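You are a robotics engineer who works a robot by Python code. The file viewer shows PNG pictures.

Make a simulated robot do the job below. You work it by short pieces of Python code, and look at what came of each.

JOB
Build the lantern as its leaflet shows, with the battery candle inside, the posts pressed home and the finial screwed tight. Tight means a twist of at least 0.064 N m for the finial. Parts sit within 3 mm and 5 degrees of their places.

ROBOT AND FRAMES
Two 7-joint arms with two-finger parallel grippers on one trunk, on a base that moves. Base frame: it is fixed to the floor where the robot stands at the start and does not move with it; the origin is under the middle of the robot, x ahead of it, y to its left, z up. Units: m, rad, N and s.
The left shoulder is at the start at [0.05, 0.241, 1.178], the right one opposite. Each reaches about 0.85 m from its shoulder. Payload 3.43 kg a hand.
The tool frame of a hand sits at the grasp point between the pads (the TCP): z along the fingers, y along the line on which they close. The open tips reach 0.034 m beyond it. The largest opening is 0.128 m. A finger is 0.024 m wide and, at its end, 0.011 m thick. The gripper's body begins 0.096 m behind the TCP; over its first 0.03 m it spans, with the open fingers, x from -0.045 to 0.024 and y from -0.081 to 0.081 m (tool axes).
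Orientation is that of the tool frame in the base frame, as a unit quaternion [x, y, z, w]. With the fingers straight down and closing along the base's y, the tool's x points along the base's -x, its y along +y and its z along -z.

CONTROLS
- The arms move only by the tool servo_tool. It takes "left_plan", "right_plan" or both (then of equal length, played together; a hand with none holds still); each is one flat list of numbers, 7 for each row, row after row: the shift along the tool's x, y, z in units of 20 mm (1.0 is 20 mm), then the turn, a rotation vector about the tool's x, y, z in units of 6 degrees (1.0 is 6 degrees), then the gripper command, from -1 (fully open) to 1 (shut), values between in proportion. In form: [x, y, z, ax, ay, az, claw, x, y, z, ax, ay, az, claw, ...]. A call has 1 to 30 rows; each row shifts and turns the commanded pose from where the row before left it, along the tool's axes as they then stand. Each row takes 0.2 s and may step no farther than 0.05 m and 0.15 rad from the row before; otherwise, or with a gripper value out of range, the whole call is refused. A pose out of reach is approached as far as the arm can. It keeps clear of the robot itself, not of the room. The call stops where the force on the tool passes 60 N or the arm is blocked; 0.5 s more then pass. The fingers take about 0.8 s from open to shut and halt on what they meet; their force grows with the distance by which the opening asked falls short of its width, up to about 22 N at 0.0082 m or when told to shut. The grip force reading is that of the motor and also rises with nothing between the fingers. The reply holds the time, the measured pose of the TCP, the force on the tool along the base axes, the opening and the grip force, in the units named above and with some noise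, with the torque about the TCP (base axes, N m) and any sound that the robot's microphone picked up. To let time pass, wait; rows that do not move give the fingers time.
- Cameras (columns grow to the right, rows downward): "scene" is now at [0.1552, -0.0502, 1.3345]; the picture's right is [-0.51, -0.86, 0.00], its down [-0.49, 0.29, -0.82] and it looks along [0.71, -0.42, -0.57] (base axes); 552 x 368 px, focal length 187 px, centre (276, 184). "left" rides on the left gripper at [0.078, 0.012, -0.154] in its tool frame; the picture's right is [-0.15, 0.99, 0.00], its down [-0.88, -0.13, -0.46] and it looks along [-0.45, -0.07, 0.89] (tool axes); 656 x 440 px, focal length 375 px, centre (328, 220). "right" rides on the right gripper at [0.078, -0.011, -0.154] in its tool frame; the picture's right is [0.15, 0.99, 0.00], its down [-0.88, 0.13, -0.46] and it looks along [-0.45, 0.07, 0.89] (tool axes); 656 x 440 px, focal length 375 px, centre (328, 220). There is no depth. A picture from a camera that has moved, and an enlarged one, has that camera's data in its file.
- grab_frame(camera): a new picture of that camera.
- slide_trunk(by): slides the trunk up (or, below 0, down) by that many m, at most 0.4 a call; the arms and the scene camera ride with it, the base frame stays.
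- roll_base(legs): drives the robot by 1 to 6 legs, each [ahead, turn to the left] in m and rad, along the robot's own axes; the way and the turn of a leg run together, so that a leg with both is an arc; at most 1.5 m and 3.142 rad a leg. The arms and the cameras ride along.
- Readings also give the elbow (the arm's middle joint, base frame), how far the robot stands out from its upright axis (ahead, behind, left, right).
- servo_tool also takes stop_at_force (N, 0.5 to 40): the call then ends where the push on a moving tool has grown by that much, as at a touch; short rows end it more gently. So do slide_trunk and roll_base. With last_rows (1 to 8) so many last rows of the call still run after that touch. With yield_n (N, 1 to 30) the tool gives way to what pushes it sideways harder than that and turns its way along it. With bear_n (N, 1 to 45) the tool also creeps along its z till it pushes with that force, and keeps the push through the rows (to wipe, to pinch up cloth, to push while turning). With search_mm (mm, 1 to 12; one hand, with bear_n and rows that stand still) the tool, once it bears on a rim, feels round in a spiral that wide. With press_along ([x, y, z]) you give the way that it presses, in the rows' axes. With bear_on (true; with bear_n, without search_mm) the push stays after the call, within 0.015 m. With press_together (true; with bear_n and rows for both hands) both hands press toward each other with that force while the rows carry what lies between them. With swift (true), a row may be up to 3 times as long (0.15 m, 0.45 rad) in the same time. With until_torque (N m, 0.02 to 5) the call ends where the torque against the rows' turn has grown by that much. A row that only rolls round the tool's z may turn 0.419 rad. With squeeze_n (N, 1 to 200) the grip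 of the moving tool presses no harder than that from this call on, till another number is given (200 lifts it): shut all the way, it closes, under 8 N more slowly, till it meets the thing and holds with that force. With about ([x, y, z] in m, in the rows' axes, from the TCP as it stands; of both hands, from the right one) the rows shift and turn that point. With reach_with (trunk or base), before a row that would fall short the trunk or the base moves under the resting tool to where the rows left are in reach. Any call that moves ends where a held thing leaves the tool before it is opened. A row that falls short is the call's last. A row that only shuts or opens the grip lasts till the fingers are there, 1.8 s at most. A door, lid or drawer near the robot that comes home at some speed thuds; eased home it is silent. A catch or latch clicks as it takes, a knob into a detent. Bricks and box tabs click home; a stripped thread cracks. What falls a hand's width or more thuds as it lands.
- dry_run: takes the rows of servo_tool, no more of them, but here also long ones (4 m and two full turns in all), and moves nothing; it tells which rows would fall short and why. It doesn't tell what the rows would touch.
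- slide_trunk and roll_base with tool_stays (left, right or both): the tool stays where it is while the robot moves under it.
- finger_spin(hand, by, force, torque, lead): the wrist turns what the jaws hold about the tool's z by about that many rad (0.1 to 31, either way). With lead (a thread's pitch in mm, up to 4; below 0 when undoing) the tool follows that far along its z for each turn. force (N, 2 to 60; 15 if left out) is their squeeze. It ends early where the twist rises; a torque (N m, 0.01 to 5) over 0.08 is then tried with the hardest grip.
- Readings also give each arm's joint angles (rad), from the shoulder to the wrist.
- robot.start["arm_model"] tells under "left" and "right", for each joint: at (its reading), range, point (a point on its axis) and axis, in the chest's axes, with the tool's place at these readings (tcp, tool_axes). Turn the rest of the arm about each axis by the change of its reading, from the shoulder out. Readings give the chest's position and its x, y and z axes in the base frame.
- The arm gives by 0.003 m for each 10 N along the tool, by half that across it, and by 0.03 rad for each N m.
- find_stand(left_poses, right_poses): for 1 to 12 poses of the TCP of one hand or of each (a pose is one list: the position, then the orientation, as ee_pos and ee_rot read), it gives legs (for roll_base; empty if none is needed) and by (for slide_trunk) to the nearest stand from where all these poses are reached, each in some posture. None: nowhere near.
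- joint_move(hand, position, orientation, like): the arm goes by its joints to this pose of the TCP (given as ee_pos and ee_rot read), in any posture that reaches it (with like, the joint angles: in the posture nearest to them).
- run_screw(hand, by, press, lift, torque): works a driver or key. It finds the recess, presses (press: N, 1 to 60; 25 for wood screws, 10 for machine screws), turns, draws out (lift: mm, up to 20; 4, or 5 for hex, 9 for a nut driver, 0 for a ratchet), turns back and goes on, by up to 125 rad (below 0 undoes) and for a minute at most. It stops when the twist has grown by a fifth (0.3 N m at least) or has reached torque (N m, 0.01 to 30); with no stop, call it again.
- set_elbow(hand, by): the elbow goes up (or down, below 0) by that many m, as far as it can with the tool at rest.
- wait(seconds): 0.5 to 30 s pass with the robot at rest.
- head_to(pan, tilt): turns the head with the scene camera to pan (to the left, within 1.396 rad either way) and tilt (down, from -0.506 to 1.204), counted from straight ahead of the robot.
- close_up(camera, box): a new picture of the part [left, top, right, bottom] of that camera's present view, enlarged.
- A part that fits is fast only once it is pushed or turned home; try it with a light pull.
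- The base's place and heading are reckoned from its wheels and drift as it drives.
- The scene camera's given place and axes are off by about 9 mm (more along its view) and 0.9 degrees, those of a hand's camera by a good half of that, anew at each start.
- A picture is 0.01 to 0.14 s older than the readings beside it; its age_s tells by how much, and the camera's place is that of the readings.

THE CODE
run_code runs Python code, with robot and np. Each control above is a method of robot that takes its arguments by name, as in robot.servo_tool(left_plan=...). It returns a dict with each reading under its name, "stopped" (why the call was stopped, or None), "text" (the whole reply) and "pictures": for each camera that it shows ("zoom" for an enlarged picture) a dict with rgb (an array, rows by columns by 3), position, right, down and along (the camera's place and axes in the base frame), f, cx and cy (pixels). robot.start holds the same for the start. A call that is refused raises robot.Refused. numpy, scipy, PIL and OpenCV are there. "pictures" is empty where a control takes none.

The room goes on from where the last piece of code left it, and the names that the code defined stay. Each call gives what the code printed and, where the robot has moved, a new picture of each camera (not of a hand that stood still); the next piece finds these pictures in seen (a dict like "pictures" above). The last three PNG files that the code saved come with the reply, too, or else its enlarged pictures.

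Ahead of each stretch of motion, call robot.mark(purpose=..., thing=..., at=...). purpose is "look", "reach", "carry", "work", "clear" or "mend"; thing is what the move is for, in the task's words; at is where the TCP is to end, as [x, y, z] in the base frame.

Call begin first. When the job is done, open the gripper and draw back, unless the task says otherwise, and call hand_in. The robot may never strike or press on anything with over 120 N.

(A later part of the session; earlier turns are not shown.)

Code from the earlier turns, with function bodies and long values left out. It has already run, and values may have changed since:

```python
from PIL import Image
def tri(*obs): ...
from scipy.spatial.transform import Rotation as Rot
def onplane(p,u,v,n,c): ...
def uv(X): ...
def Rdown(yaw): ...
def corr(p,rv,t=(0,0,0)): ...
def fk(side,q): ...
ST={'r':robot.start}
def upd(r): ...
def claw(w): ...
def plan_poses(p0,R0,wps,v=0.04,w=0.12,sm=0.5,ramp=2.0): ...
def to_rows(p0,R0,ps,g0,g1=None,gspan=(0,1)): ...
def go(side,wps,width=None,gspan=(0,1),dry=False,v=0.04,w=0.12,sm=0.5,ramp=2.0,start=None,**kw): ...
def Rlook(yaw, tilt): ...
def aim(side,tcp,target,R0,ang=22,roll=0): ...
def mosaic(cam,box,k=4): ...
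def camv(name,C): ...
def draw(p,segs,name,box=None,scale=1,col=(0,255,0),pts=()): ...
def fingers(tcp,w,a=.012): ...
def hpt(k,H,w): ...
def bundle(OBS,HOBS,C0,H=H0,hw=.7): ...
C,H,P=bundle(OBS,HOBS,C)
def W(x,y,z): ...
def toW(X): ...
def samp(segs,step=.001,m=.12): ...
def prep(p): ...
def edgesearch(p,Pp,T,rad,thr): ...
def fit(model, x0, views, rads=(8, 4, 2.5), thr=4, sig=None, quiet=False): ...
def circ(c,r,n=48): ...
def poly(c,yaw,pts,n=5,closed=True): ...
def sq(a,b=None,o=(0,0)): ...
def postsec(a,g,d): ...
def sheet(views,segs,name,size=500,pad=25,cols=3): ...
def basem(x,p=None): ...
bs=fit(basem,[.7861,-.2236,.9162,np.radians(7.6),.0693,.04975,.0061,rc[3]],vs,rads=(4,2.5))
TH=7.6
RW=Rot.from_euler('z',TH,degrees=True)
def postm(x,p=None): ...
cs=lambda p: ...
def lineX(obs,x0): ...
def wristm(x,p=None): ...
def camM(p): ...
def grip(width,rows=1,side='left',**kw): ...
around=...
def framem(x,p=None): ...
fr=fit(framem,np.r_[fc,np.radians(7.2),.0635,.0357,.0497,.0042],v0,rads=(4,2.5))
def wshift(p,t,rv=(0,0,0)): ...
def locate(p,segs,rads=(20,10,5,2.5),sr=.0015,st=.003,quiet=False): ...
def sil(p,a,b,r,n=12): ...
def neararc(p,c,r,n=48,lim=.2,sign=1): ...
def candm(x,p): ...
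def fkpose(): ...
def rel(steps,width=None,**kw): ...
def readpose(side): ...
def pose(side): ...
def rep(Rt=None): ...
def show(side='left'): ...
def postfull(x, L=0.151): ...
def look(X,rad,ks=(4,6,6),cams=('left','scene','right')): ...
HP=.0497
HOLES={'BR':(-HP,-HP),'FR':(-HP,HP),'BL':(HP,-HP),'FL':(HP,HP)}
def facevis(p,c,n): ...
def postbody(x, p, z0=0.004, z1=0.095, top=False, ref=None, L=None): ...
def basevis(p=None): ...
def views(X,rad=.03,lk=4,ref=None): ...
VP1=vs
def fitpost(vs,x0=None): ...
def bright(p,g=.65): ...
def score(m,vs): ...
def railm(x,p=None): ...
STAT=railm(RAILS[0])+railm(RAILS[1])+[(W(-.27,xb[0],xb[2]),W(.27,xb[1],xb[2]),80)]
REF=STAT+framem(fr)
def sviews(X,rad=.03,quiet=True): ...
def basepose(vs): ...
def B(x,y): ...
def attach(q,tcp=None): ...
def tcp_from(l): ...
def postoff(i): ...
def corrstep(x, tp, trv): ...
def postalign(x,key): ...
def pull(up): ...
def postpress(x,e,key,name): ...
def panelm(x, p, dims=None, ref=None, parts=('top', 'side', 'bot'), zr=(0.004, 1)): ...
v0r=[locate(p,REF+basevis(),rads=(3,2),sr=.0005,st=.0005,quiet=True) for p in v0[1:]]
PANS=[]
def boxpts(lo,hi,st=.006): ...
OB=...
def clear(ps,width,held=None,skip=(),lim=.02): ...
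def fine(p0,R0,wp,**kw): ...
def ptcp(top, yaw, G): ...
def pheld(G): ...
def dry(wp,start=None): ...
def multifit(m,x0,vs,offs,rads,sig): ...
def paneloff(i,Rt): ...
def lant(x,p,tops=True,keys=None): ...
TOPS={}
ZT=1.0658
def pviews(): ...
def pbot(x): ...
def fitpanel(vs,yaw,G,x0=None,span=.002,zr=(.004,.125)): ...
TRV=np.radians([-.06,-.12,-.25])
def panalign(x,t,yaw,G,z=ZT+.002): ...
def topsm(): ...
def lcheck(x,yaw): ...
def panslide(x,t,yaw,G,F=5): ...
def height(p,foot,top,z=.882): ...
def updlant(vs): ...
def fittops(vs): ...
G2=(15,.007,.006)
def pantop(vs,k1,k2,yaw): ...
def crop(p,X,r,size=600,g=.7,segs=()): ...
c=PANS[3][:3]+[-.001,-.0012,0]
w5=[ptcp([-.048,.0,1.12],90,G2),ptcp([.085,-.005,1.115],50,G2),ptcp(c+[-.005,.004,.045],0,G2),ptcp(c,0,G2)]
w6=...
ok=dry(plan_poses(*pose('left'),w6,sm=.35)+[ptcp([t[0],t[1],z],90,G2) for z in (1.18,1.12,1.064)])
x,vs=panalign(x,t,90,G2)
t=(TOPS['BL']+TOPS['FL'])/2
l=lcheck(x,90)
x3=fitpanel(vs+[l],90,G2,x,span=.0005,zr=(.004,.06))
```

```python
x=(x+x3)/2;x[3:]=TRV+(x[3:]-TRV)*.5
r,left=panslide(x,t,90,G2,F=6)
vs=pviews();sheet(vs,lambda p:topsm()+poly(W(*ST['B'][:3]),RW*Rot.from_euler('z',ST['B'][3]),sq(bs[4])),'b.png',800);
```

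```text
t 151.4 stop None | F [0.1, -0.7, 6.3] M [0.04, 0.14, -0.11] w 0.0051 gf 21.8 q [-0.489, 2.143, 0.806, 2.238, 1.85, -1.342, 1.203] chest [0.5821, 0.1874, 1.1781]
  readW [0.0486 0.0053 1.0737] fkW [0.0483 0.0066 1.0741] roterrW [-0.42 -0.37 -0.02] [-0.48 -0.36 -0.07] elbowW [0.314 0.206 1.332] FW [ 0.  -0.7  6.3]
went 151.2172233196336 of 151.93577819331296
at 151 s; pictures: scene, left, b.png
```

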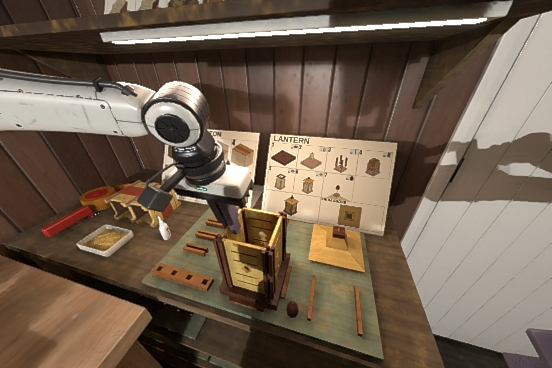

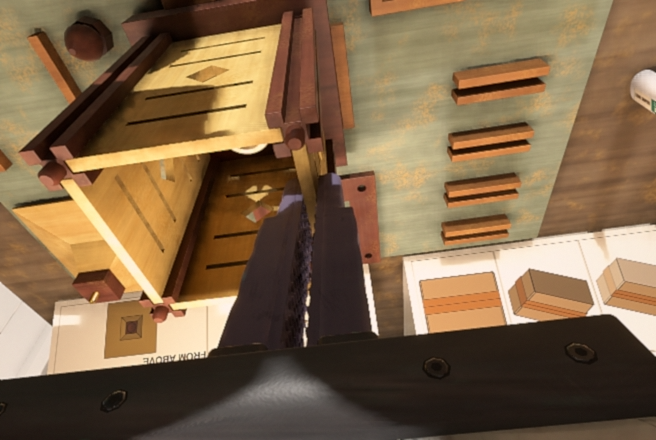

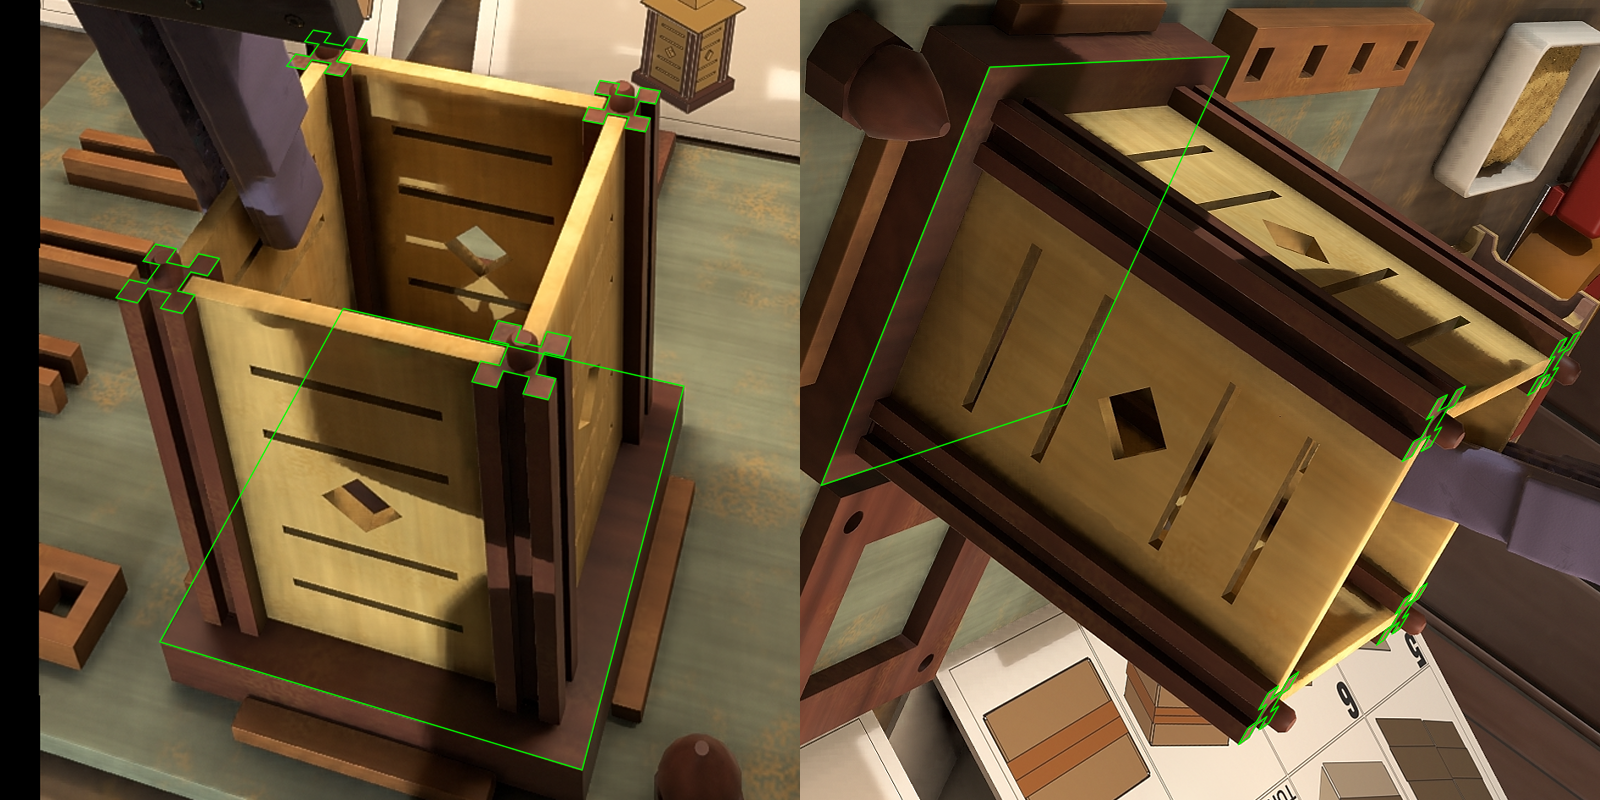

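```python
OB['leftp']=([.046,-.044,.9],[.053,.044,1.065])
fW=toW(fr[:3]);fyaw=np.degrees(fr[3])-TH;RF=Rlook(TH+270+fyaw,0)
gb=fW+Rot.from_euler('z',fyaw,degrees=True).apply([HP,0,0]);print(gb,fyaw)
w7=[ptcp([.052,0,1.116],90,G2),(W(.115,-.03,1.10),Rlook(TH+270,10)),(W(.105,-.15,1.02),RF),(W(gb[0]-.001,gb[1]-.001,.98),RF),(W(gb[0]-.001,gb[1]-.001,.948),RF)]
clear(fine(*pose('left'),w7+[(W(gb[0],gb[1],.931),RF)],sm=.35),.04)
if dry(plan_poses(*pose('left'),w7,sm=.35)+[(W(gb[0],gb[1],.93),RF)]):
    robot.mark(purpose='clear',thing='fourth panel',at=list(w7[0][0]))
    rel([(0,0,1.5)],width=.028);grip(.028)
    robot.mark(purpose='reach',thing='top frame',at=list(W(gb[0],gb[1],.931)))
    go('left',w7,sm=.35,width=.048,gspan=(.3,.7));rep(RF)
    l=attach(mosaic('left',[0,0,656,340],3));l=locate(l,framem(fr),rads=(16,8,4,2.5));pv,Rv=tcp_from(l)
    print('TCP by vision',toW(pv),np.degrees(RW.inv().apply((Rv*RF.inv()).as_rotvec())))
    draw(l,[s[:2] for s in framem(fr)]+fingers((pv,Rv),ST['r']['left_gripper_width']+.0014,.0114),'a.png',scale=.8)
    vs=sviews([W(a,b,1.07) for a,b in HOLES.values()]+[W(.27,.06,.9),W(.2,-.19,.9)]);fittops(vs);pantop(vs,'FL','BL',90);b=basepose(vs);VS_L=vs
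    draw(vs[0],[s[:2] for s in topsm()]+fingers((pv,Rv),ST['r']['left_gripper_width']+.0014,.0114),'b.png')
```

```text
[ 0.0798 -0.158   0.9038] -0.49792770833441935
  clear: [(('fing', 'board'), np.float64(1.4), 35), (('fing', 'leftp'), np.float64(10.2), 9), (('fing', 'postBL'), np.float64(11.4), 10), (('cam', 'postBL'), np.float64(12.2), 35), (('fing', 'pinBL'), np.float64(12.6), 10), (('cam', 'pinBL'), np.float64(15.1), 35), (('cam', 'leftp'), np.float64(19.1), 35)]
  dry: every row is in reach
t 152.1 stop None | F [0.0, -0.9, -0.1] M [0.0, 0.01, -0.01] w 0.0283 gf 0.1 q [-0.487, 2.142, 0.805, 2.241, 1.85, -1.342, 1.204] chest [0.5824, 0.1872, 1.178]
t 152.4 stop None | F [-0.3, -0.5, -0.4] M [-0.04, 0.02, -0.02] w 0.0283 gf 0.1 q [-0.487, 2.142, 0.805, 2.241, 1.85, -1.344, 1.204] chest [0.5824, 0.1872, 1.178]
t 155.0 stop None | F [-1.0, 0.6, 0.1] M [0.03, -0.01, -0.02] w 0.0482 gf 0.0 q [-1.103, 2.459, 0.784, 1.342, 2.056, -1.225, 0.597] chest [0.5826, 0.186, 1.1768]
  readW [ 0.0782 -0.1601  0.9479] fkW [ 0.078  -0.1601  0.9472] roterrW [ 0.08 -0.09  0.12] [ 0.08 -0.06  0.29] elbowW [0.223 0.085 1.279] FW [-0.9  0.7  0.1]
locate left dW mm [ 2.8   0.43 -0.15] rot deg [ 0.28  0.32 -0.23] n 133 med 0.42
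TCP by vision [ 0.0797 -0.1589  0.9468] [0.3671 0.258  0.0606]
fit [(369, 440, 0.47), (194, 280, 0.46)]
tops moved [0.11 0.25] 0.01
FL BL panel top [  49.84   -0.12 1065.61] posts 1.0658
fit [(71, 96, 0.23), (63, 96, 0.28)]
base [  0.53  -0.23 916.37] [-0.16]
at 155 s; pictures: scene, left, a.png, b.png
```

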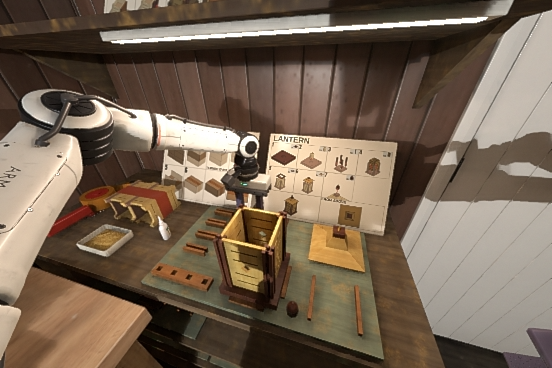

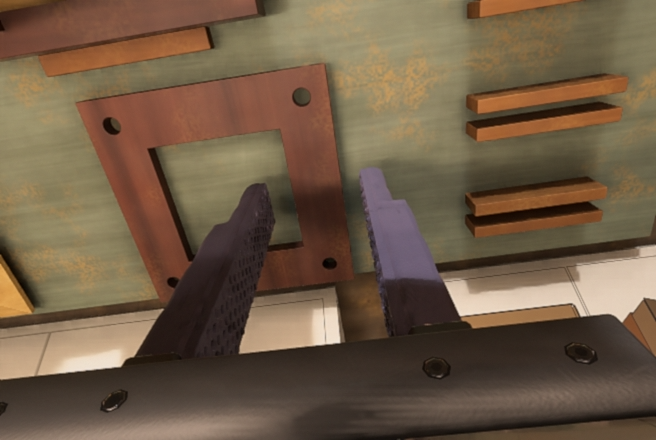

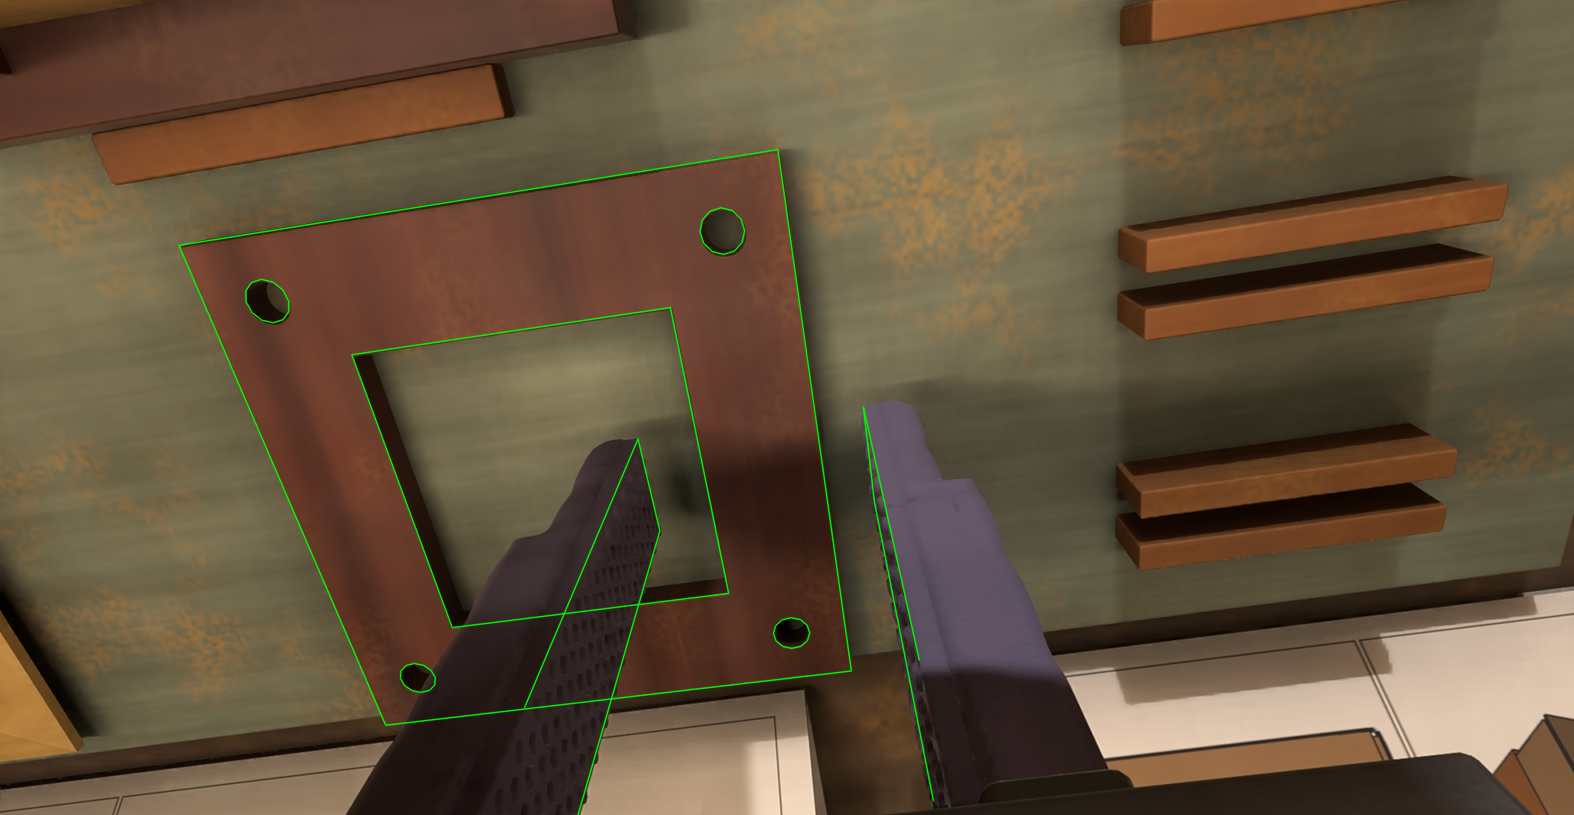

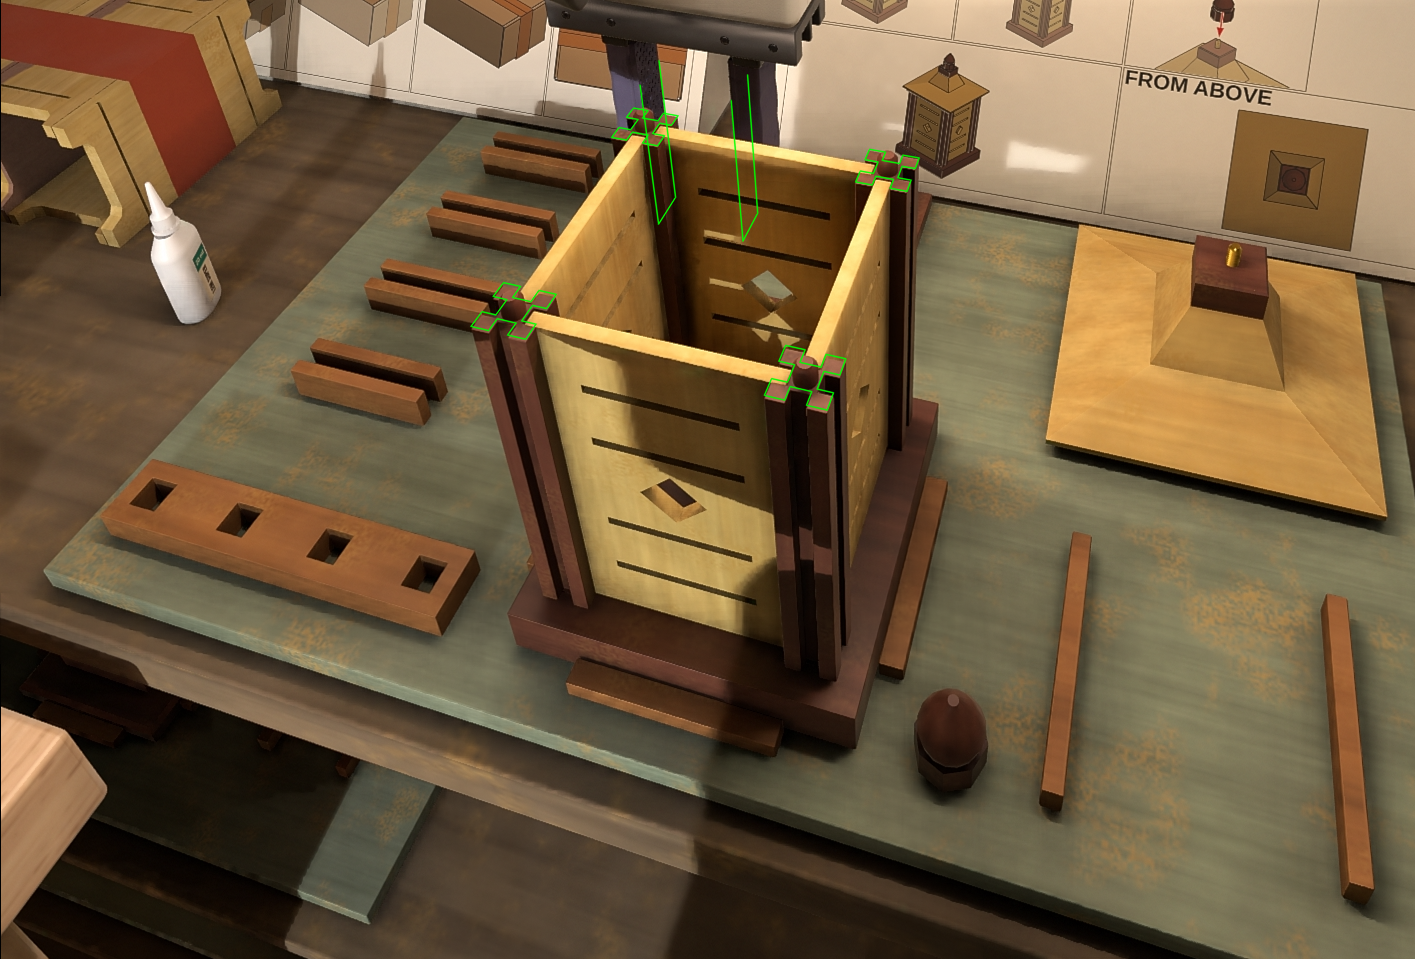

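```python
xx=fit(lambda x,p:poly([fr[0],fr[1],x[0]],fr[3],[[-fr[5],fr[5]],[-fr[5],-fr[5]],[fr[5],-fr[5]]],14,closed=False),[.8956],[l],rads=(8,4));print('frame bottom',xx)
def rackm(x,p=None):
    S=poly(x[:3],x[3],sq(x[4],x[5]),14)
    for i in range(4): S+=poly(x[:3],x[3],sq(x[6],o=((i-1.5)*.0446,0)),3)
    return S
rk=fit(rackm,np.r_[W(.1807,.0597,.9095),np.radians(TH),.088,.0148,.0066],VS_L,rads=(8,4,2));print(toW(rk[:3]),rk[3:])
b=ST['B'];BASE_FR=poly(W(*b[:3]),RW*Rot.from_euler('z',b[3]),[[bs[4],bs[4]],[-bs[4],bs[4]],[-bs[4],-bs[4]]],30,closed=False)
REF0=STAT+rackm(rk)+BASE_FR
def postedges(p,keys,z1=.135):
    return [s for k in keys for s in postbody(np.r_[(TOPS[k][:2]+B(*HOLES[k]))/2,.917,0,0,TRV[2]],p,z1=z1,ref=np.r_[HOLES[k],.917])]
def sviews(X,rad=.03,quiet=True):
    X=list(X)+[W(a,b,.9166) for a in (-.07,.07) for b in (-.06,.08)]+[W(.26,.07,.904),W(-.22,.06,.9),W(-.22,-.02,.9)]
    return [locate(around(c,X,rad,6),REF0,rads=(7,3,2),sr=.0005,st=.0005,quiet=quiet) for c in ('scene','right')]
vs=sviews([W(a,b_,1.07) for a,b_ in HOLES.values()],quiet=False);fittops(vs)
FT=fr[2]-xx[0];dz=(xx[0]+.034+.0011-toW(pv)[2])*1e3;print(FT,dz)
assert -19<dz<-14
rel([(0.1,.6,dz*.45),(0,0,dz*.35),(0,0,dz*.2)],width=.04,stop_at_force=5);rep(RF)
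l=locate(attach(mosaic('left',[0,0,500,340],3)),framem(fr),rads=(16,8,4,2.5));pv,Rv=tcp_from(l);print('TCP by vision',toW(pv))
grip(0);rep(RF)
```

```text
fit [(21, 28, 0.18)]
frame bottom [0.8954]
fit [(104, 104, 0.21), (103, 104, 0.4)]
[0.1807 0.0603 0.909 ] [0.1325 0.0813 0.0143 0.0065]
locate scene dW mm [-0.05 -0.2  -0.57] rot deg [-0.01  0.04  0.06] n 320 med 0.18
locate right dW mm [-1.31 -0.08  1.85] rot deg [-0.    0.01 -0.06] n 305 med 0.28
fit [(394, 440, 0.51), (191, 280, 0.26)]
tops moved [-0.25  0.44] 0.02
0.008361657645108322 -16.22199424934434
t 156.2 stop None | F [-0.3, 0.7, 0.7] M [0.02, -0.03, -0.02] w 0.0402 gf 0.0 q [-1.131, 2.459, 0.775, 1.346, 2.044, -1.192, 0.6] chest [0.5826, 0.186, 1.1767]
  readW [ 0.0798 -0.1598  0.9309] fkW [ 0.0794 -0.1592  0.9304] roterrW [ 0.15 -0.17  0.12] [ 0.13 -0.2   0.21] elbowW [0.224 0.083 1.268] FW [-0.2  0.7  0.7]
locate left dW mm [0.87 2.06 1.57] rot deg [-0.    0.07 -0.03] n 136 med 0.28
TCP by vision [ 0.08   -0.1571  0.932 ]
t 156.9 stop None | F [-0.8, -0.8, -0.5] M [-0.02, -0.08, 0.01] w 0.0275 gf 21.7 q [-1.131, 2.454, 0.778, 1.349, 2.046, -1.187, 0.597] chest [0.5826, 0.186, 1.1767]
  readW [ 0.0791 -0.1591  0.9316] fkW [ 0.0784 -0.1593  0.9306] roterrW [-0.06  0.25  0.12] [-0.02  0.31  0.14] elbowW [0.224 0.082 1.27 ] FW [-0.9 -0.7 -0.5]
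  >> left_mean force: [0.08, 0.16, 0.0]
at 157 s; pictures: scene, left, 1178_zoom.png, 1179_zoom.png, 1180_zoom.png
```

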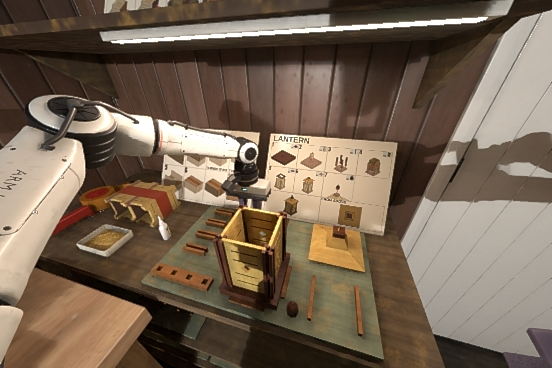

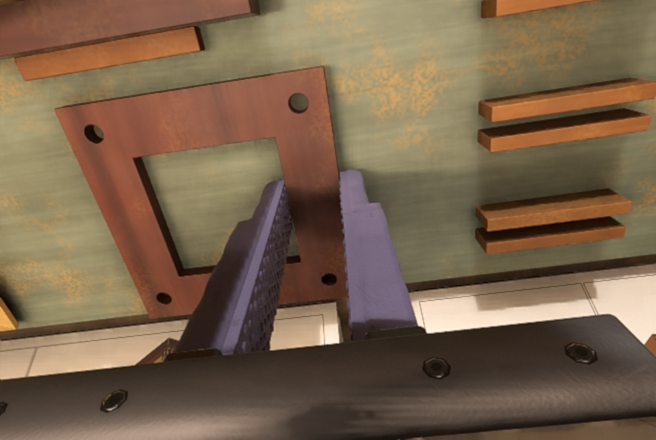

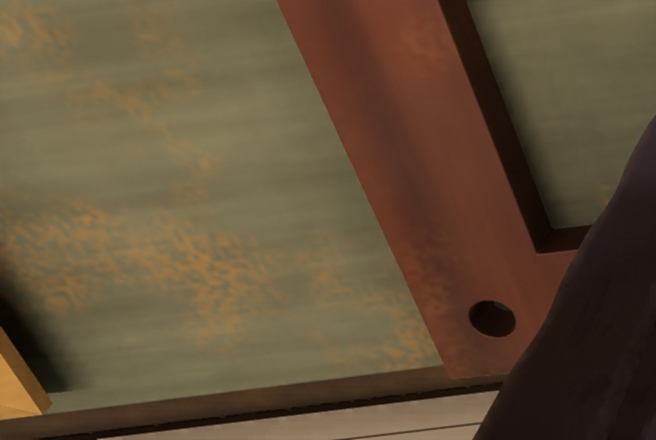

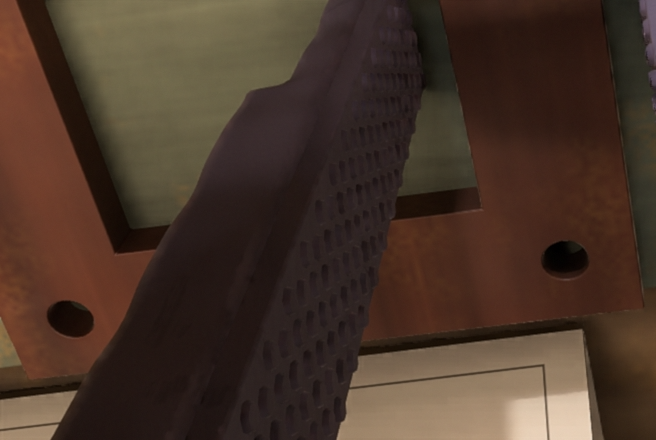

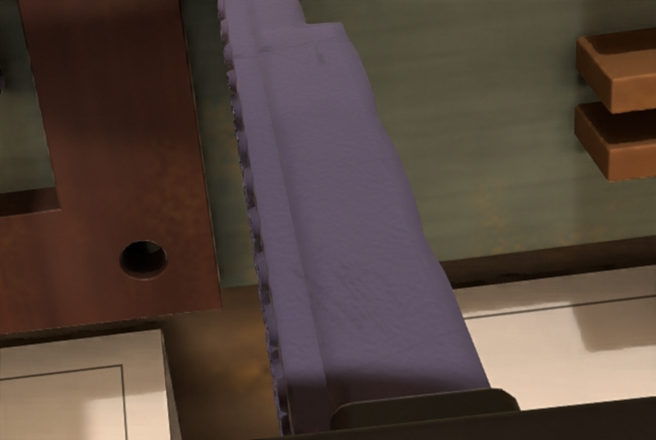

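```python
tc=np.mean([TOPS[k] for k in TOPS],0)
robot.mark(purpose='carry',thing='top frame',at=list(W(tc[0]+HP,tc[1],ZT+.036)))
def frame6(x,p,ref=None,bottom=True):
    c=W(*x[:3]);R=RW*Rot.from_rotvec(x[3:6]);S=poly(c,R,sq(fr[4]),16)+poly(c,R,sq(fr[5]),10)
    a=np.linspace(0,2*np.pi,13)[:-1];ring=np.c_[np.cos(a),np.sin(a)]*fr[7]/np.cos(np.pi/12)
    if p['cam']!='right':
        for o in sq(fr[6]): S+=poly(c,R,ring+o,1)
    if bottom and p['cam']!='left': S+=poly(c+R.apply([0,0,-FT]),R,[[fr[4],fr[4]],[-fr[4],fr[4]],[-fr[4],-fr[4]]],12,closed=False)
    return S
def frame_in_hand(x0=None):
    p,R=pose('left');dR=RW.inv()*R*RF.inv()*RW
    if x0 is None: x0=np.r_[toW(p)+dR.apply([-HP,0,-.028]),(dR*Rot.from_euler('z',fyaw,degrees=True)).as_rotvec()]
    l=attach(mosaic('left',[0,0,500,340],4));m=lambda x,p:frame6(x,p)
    x=fit(m,x0,[l],rads=(24,12,6,2.5));print('frame from TCP',((x[:3]-toW(p))*1e3).round(2),'rot',np.degrees(x[3:]).round(2),'score',round(score(lambda p:m(x,p),[l]),2));return x,l
x,l=frame_in_hand()
p=toW(pose('left')[0])
go('left',[(W(p[0]+.004,p[1]+.002,p[2]+.04),RF)],v=.02);rep(RF)
x,l=frame_in_hand();draw(l,[s[:2] for s in frame6(x,l)],'a.png',scale=.6)
if np.degrees(np.abs(x[3:5])).max()<1.5:
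    RP=Rlook(TH+270+np.degrees(TRV[2]),0)
    w8=[(W(.19,-.15,1.02),RF),(W(.205,-.02,1.10),RP),(W(.185,0,1.122),RP),(W(tc[0]+HP+.008,tc[1],1.121),RP),(W(tc[0]+HP-.0015,tc[1]-.001,1.113),RP)]
    held=RF.inv().apply(RW.apply(boxpts([-HP-.0635,-.0635,-.0365],[-HP+.0635,.0635,-.028])))
    clear(fine(*pose('left'),w8,sm=.5,v=.035),.028,held)
    if dry(plan_poses(*pose('left'),w8,sm=.5,v=.035)):
        go('left',w8,sm=.5,v=.035);rep(RP)
        x,l=frame_in_hand()
        vs=sviews([W(a,b_,1.09) for a,b_ in sq(.064)])
        xf,sc=multifit(lambda x,p:frame6(x,p),x,vs,[(a,b_) for a in (0,.002) for b_ in (0,.0015)],(8,4,2),None);print('frame',(xf[:3]*1e3).round(2),np.degrees(xf[3:]).round(2),sc,'target',tc*1e3,np.degrees(TRV))
        sheet(vs,lambda p:frame6(xf,p)+[(a,b_,(255,0,0)) for a,b_,_ in postedges(p,['FL','FR','BR'])],'a.png',900)
```

```text
fit [(129, 152, 0.41)]
frame from TCP [-50.02   0.29 -27.44] rot [ 0.02 -0.07 -0.52] score 0.69
t 158.3 stop None | F [-0.2, 0.5, -1.5] M [-0.03, -0.04, 0.01] w 0.0273 gf 22.3 q [-1.068, 2.436, 0.817, 1.351, 2.042, -1.288, 0.599] chest [0.5827, 0.1859, 1.1771]
  readW [ 0.083  -0.1583  0.9706] fkW [ 0.0824 -0.1579  0.9711] roterrW [ 0.06 -0.25  0.28] [ 0.07 -0.32  0.22] elbowW [0.233 0.091 1.281] FW [-0.1  0.5 -1.5]
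fit [(128, 152, 0.4)]
frame from TCP [-49.75   0.26 -28.13] rot [ 0.1  -0.59 -0.47] score 0.67
  clear: [(('held', 'pinFL'), np.float64(2.5), 44), (('held', 'pinBL'), np.float64(2.5), 44), (('held', 'pinBR'), np.float64(2.5), 44), (('held', 'pinFR'), np.float64(2.5), 44), (('held', 'postBL'), np.float64(10.7), 44), (('held', 'postFL'), np.float64(10.7), 44), (('held', 'postBR'), np.float64(10.7), 44), (('held', 'postFR'), np.float64(10.7), 44), (('held', 'leftp'), np.float64(11.5), 44), (('held', 'front'), np.float64(11.5), 44), (('held', 'back'), np.float64(11.5), 44), (('held', 'rightp'), np.float64(11.5), 44), (('held', 'leaflet'), np.float64(14.3), 0), (('fing', 'leftp'), np.float64(16.7), 44)]
  dry: every row is in reach
t 161.7 stop None | F [-0.1, -0.6, -1.5] M [-0.01, -0.03, -0.01] w 0.0273 gf 21.9 q [-0.567, 2.258, 0.874, 1.906, 2.166, -1.545, 0.962] chest [0.5827, 0.186, 1.1769]
  readW [ 0.0487 -0.0012  1.1122] fkW [ 0.0496 -0.0009  1.1122] roterrW [ 0.32 -0.02 -0.24] [ 0.34 -0.01 -0.07] elbowW [0.289 0.182 1.345] FW [-0.2 -0.6 -1.5]
fit [(131, 152, 0.38)]
frame from TCP [-49.9    0.38 -27.72] rot [ 0.49 -0.35 -0.51] score 0.69
frame [   0.66    1.34 1084.47] [ 0.41 -0.47 -0.42] 0.7296614914341949 target [   0.0342    0.2736 1065.8   ] [-0.06   -0.12   -0.2306]
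at 162 s; pictures: scene, left, a.png
```

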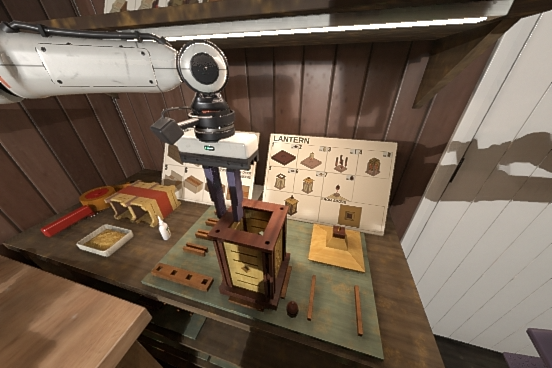

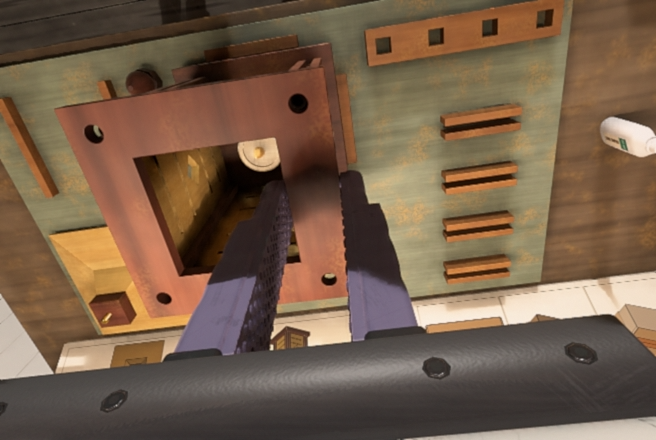

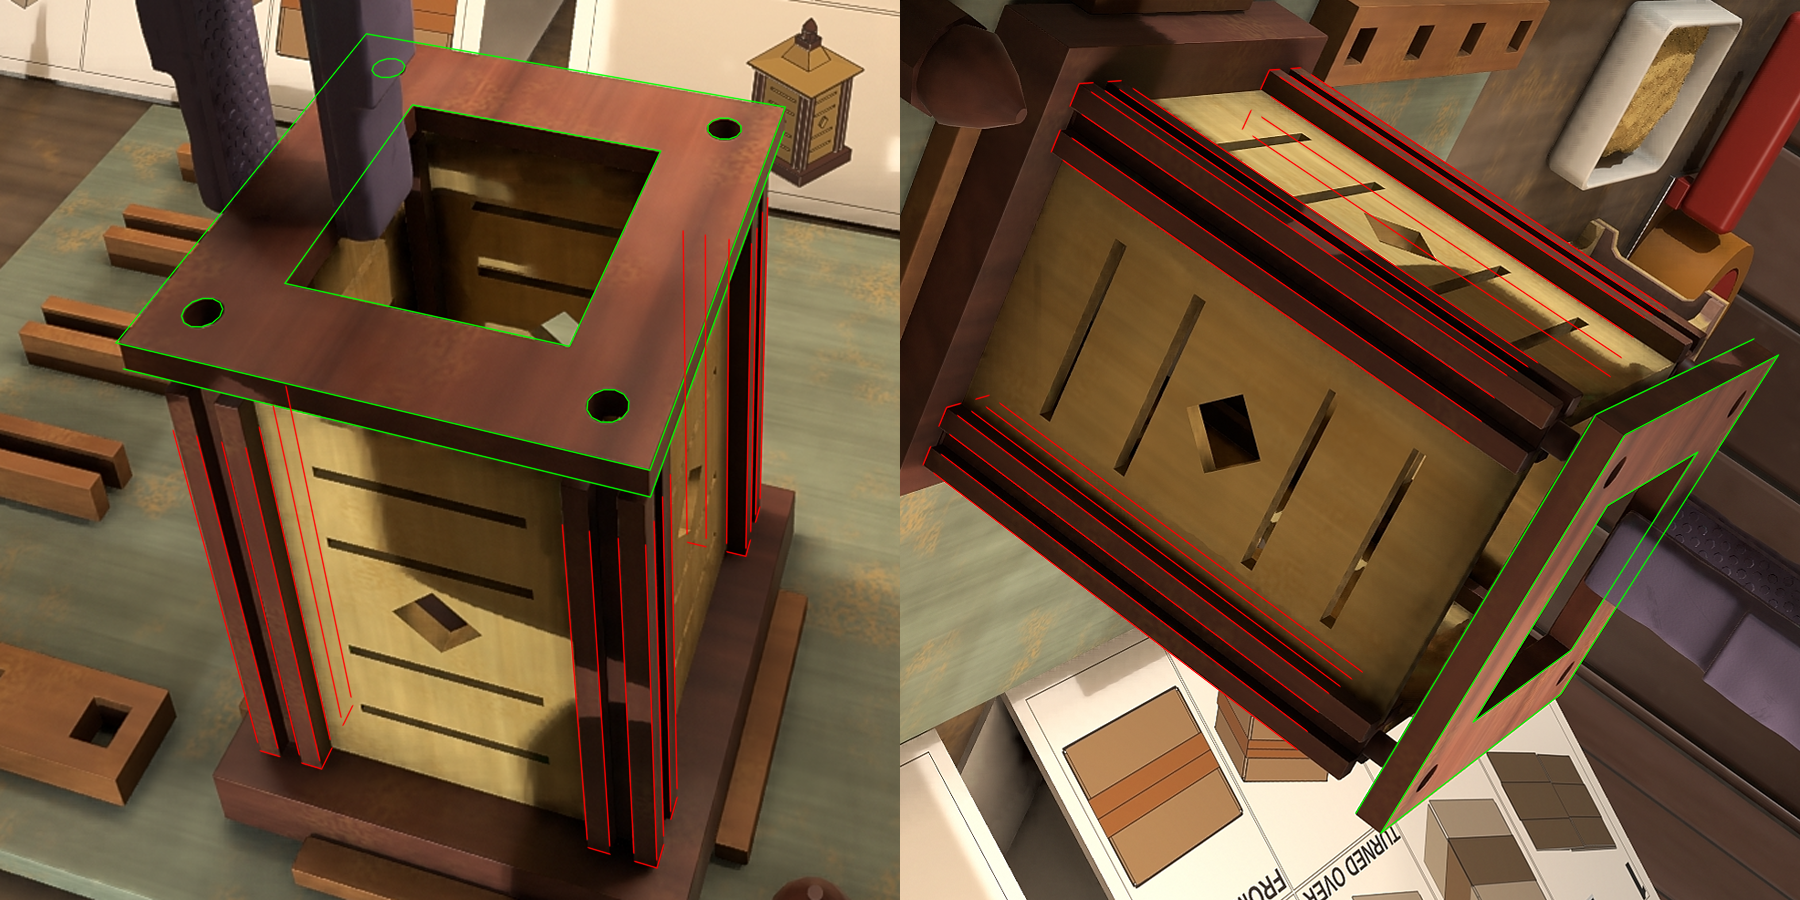

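```python
x=xf.copy();x[3:]=TRV+(x[3:]-TRV)*.55
s=corrstep(x,[*tc[:2],x[2]-.0012],TRV);print(s);z0=pose('left')[0][2]
r=rel([s]+[(0,0,-1.8)]*6,stop_at_force=8);rep(RP);print('went',(z0-pose('left')[0][2])*1e3)
vs=sviews([W(a,b_,1.09) for a,b_ in sq(.064)])
xf,sc=multifit(lambda x,p:frame6(x,p),np.r_[tc[:2],xf[2]-z0+pose('left')[0][2],TRV],vs,[(0,0)],(8,4,2),None);print('frame',(xf[:3]*1e3).round(2),np.degrees(xf[3:]).round(2),sc,'seated top would be',ZT+FT)
sheet(vs,lambda p:frame6(xf,p),'a.png',900);
```

```text
[-0.5271 -0.8506 -1.3552 -0.2564  0.1926  0.1049]
t 163.4 stop None | F [1.2, 1.3, 3.4] M [0.11, 0.07, -0.02] w 0.0273 gf 21.8 q [-0.578, 2.248, 0.862, 1.927, 2.147, -1.513, 0.969] chest [0.5826, 0.1863, 1.177]
  readW [ 0.0492 -0.0018  1.1026] fkW [ 0.0488 -0.0016  1.1018] roterrW [-0.06  0.25 -0.15] [-0.01  0.41 -0.04] elbowW [0.289 0.182 1.342] FW [1.4 1.1 3.4]
went 10.372322203437312
frame [  -0.09    0.59 1075.19] [-0.03 -0.02 -0.41] 0.7340811426495132 seated top would be 1.0741616576451083
at 163 s; pictures: scene, left, a.png
```

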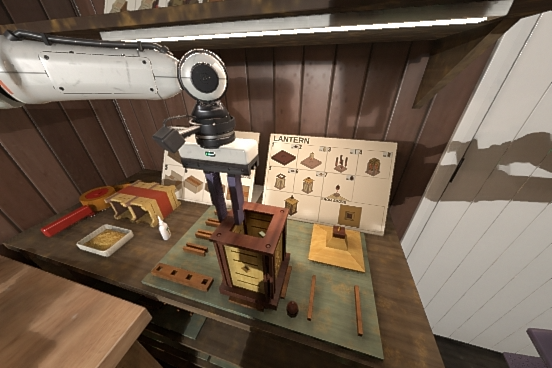

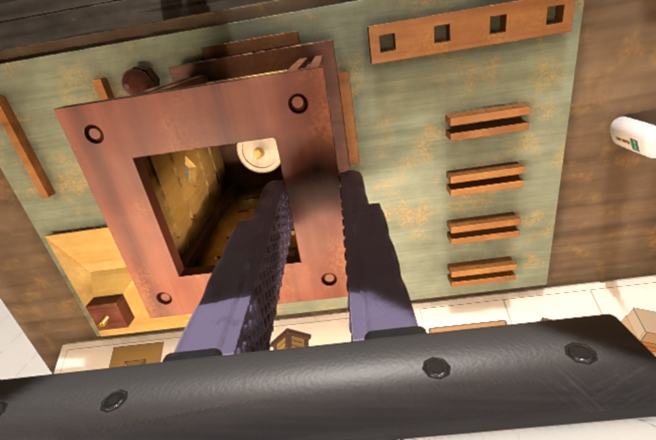

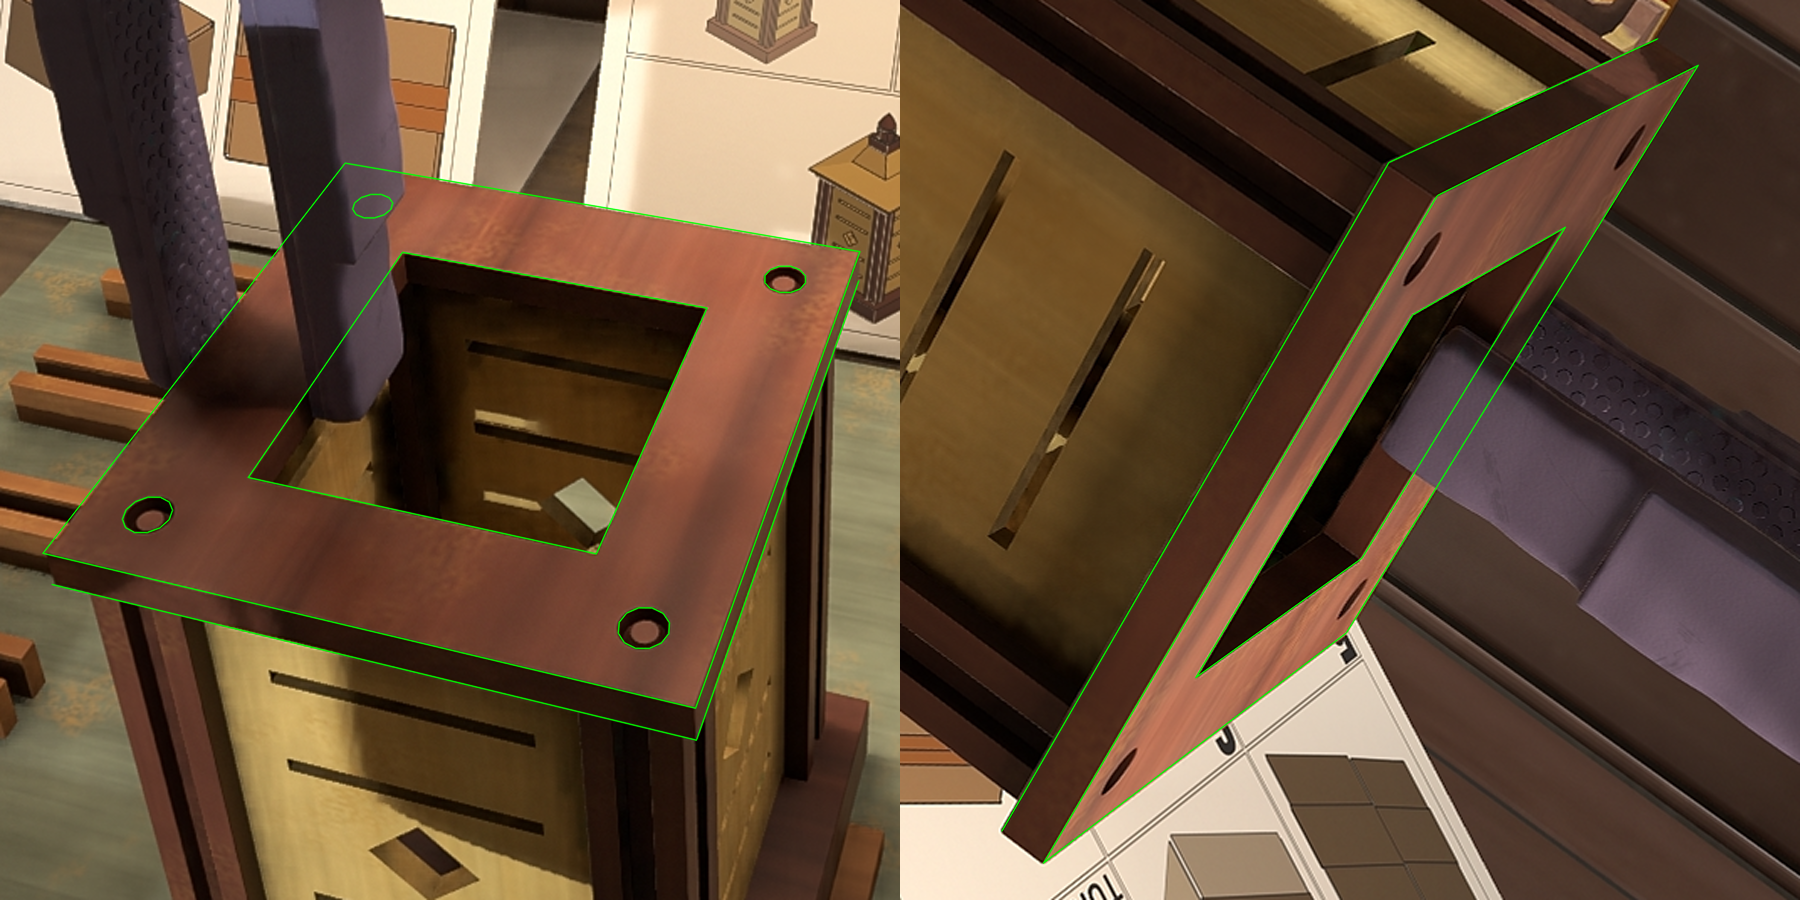

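```python
robot.mark(purpose='work',thing='top frame',at=list(pose('left')[0]))
r=rel([(0,0,-1.5)]*3+[(0,0,0)]*2,stop_at_force=15);rep(RP)
vs=sviews([W(a,b_,1.09) for a,b_ in sq(.064)])
xf,sc=multifit(lambda x,p:frame6(x,p),xf,vs,[(0,0)],(6,3,2),None);print('frame',(xf[:3]*1e3).round(2),np.degrees(xf[3:]).round(2),sc)
# roof and finial from earlier and present pictures
def roofm(x,p,d=None,eave=True,cap=True):
    # x: centre of the eave's top (W), rotvec; d: eave half, cap half, cap top, cap foot
    d=ROOF if d is None else d
    c=W(*x[:3]);R=RW*Rot.from_rotvec(x[3:6]);S=[]
    if eave: S+=poly(c,R,sq(d[0]),24)
    if cap:
        S+=poly(c+R.apply([0,0,d[2]]),R,sq(d[1]),8)
        dv=RW.inv().apply(p['position']-W(*np.round(x[:3],1)))
    return S
lv=locate(VP1[0],basevis()+framem(fr)+STAT,rads=(4,2),sr=.004,quiet=True)
s0=locate(camv('S0',C),REF+basevis(),rads=(3,2),sr=.0005,st=.0005,quiet=True);r0=v0r[1]
for n,o in [('eave BL',[(lv,1826,748),(s0,1163,321)]),('cap FL',[(lv,1503,1146),(s0,1277,373),(r0,538,992)]),('cap BL',[(lv,1656,1131),(s0,1280,332)]),('cap BR',[(lv,1653,1247),(s0,1350,343),(r0,421,1124)]),('cap foot FL',[(lv,1488,1108),(s0,1276,403),(r0,499,959)]),('stud tip',[(lv,1596,1231),(s0,1320,343),(r0,509,1084)]),('finial tip',[(lv,590,893),(s0,1037,796),(r0,854,284)])]:
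    X,e=tri(*o);print(n,toW(X),e)
print(toW(P['oFL']))
Image.fromarray(np.concatenate([crop(p,P['tip']-[0,0,.017],.028,600,.55) for p in (lv,s0,r0)],1)).save('a.png')
Image.fromarray(np.concatenate([crop(p,W(-.188,-.145,.96),.035,600,.7) for p in (lv,s0,r0)],1)).save('b.png')
```

```text
t 164.5 stop None | F [3.1, 0.6, 13.1] M [0.16, -0.06, -0.04] w 0.0273 gf 22.1 q [-0.576, 2.248, 0.862, 1.93, 2.142, -1.51, 0.969] chest [0.5824, 0.1873, 1.1766]
  readW [ 0.0491 -0.0017  1.1025] fkW [ 0.0486 -0.0013  1.1019] roterrW [-0.3   0.35 -0.15] [-0.44  0.34 -0.19] elbowW [0.289 0.182 1.342] FW [ 3.2  0.2 13.1]
  >> left_mean force: [3.43, 0.63, 13.7]
frame [  -0.42    0.28 1074.91] [-0.07 -0.11 -0.38] 0.7435117380625827
eave BL [-0.1188 -0.2149  0.9053] [0.0, 0.0]
cap FL [-0.1738 -0.1281  0.9638] [0.0006, 0.0013, 0.001]
cap BL [-0.1748 -0.1594  0.9627] [0.0006, 0.0006]
cap BR [-0.2057 -0.1588  0.964 ] [0.0006, 0.0005, 0.0004]
cap foot FL [-0.1751 -0.1273  0.9484] [0.0005, 0.0006, 0.0004]
stud tip [-0.1903 -0.1434  0.9745] [0.0005, 0.0005, 0.0004]
finial tip [-0.1023  0.0614  0.9311] [0.0005, 0.0006, 0.0005]
[-0.1186 -0.0714  0.9051]
at 165 s; pictures: scene, a.png, b.png
```

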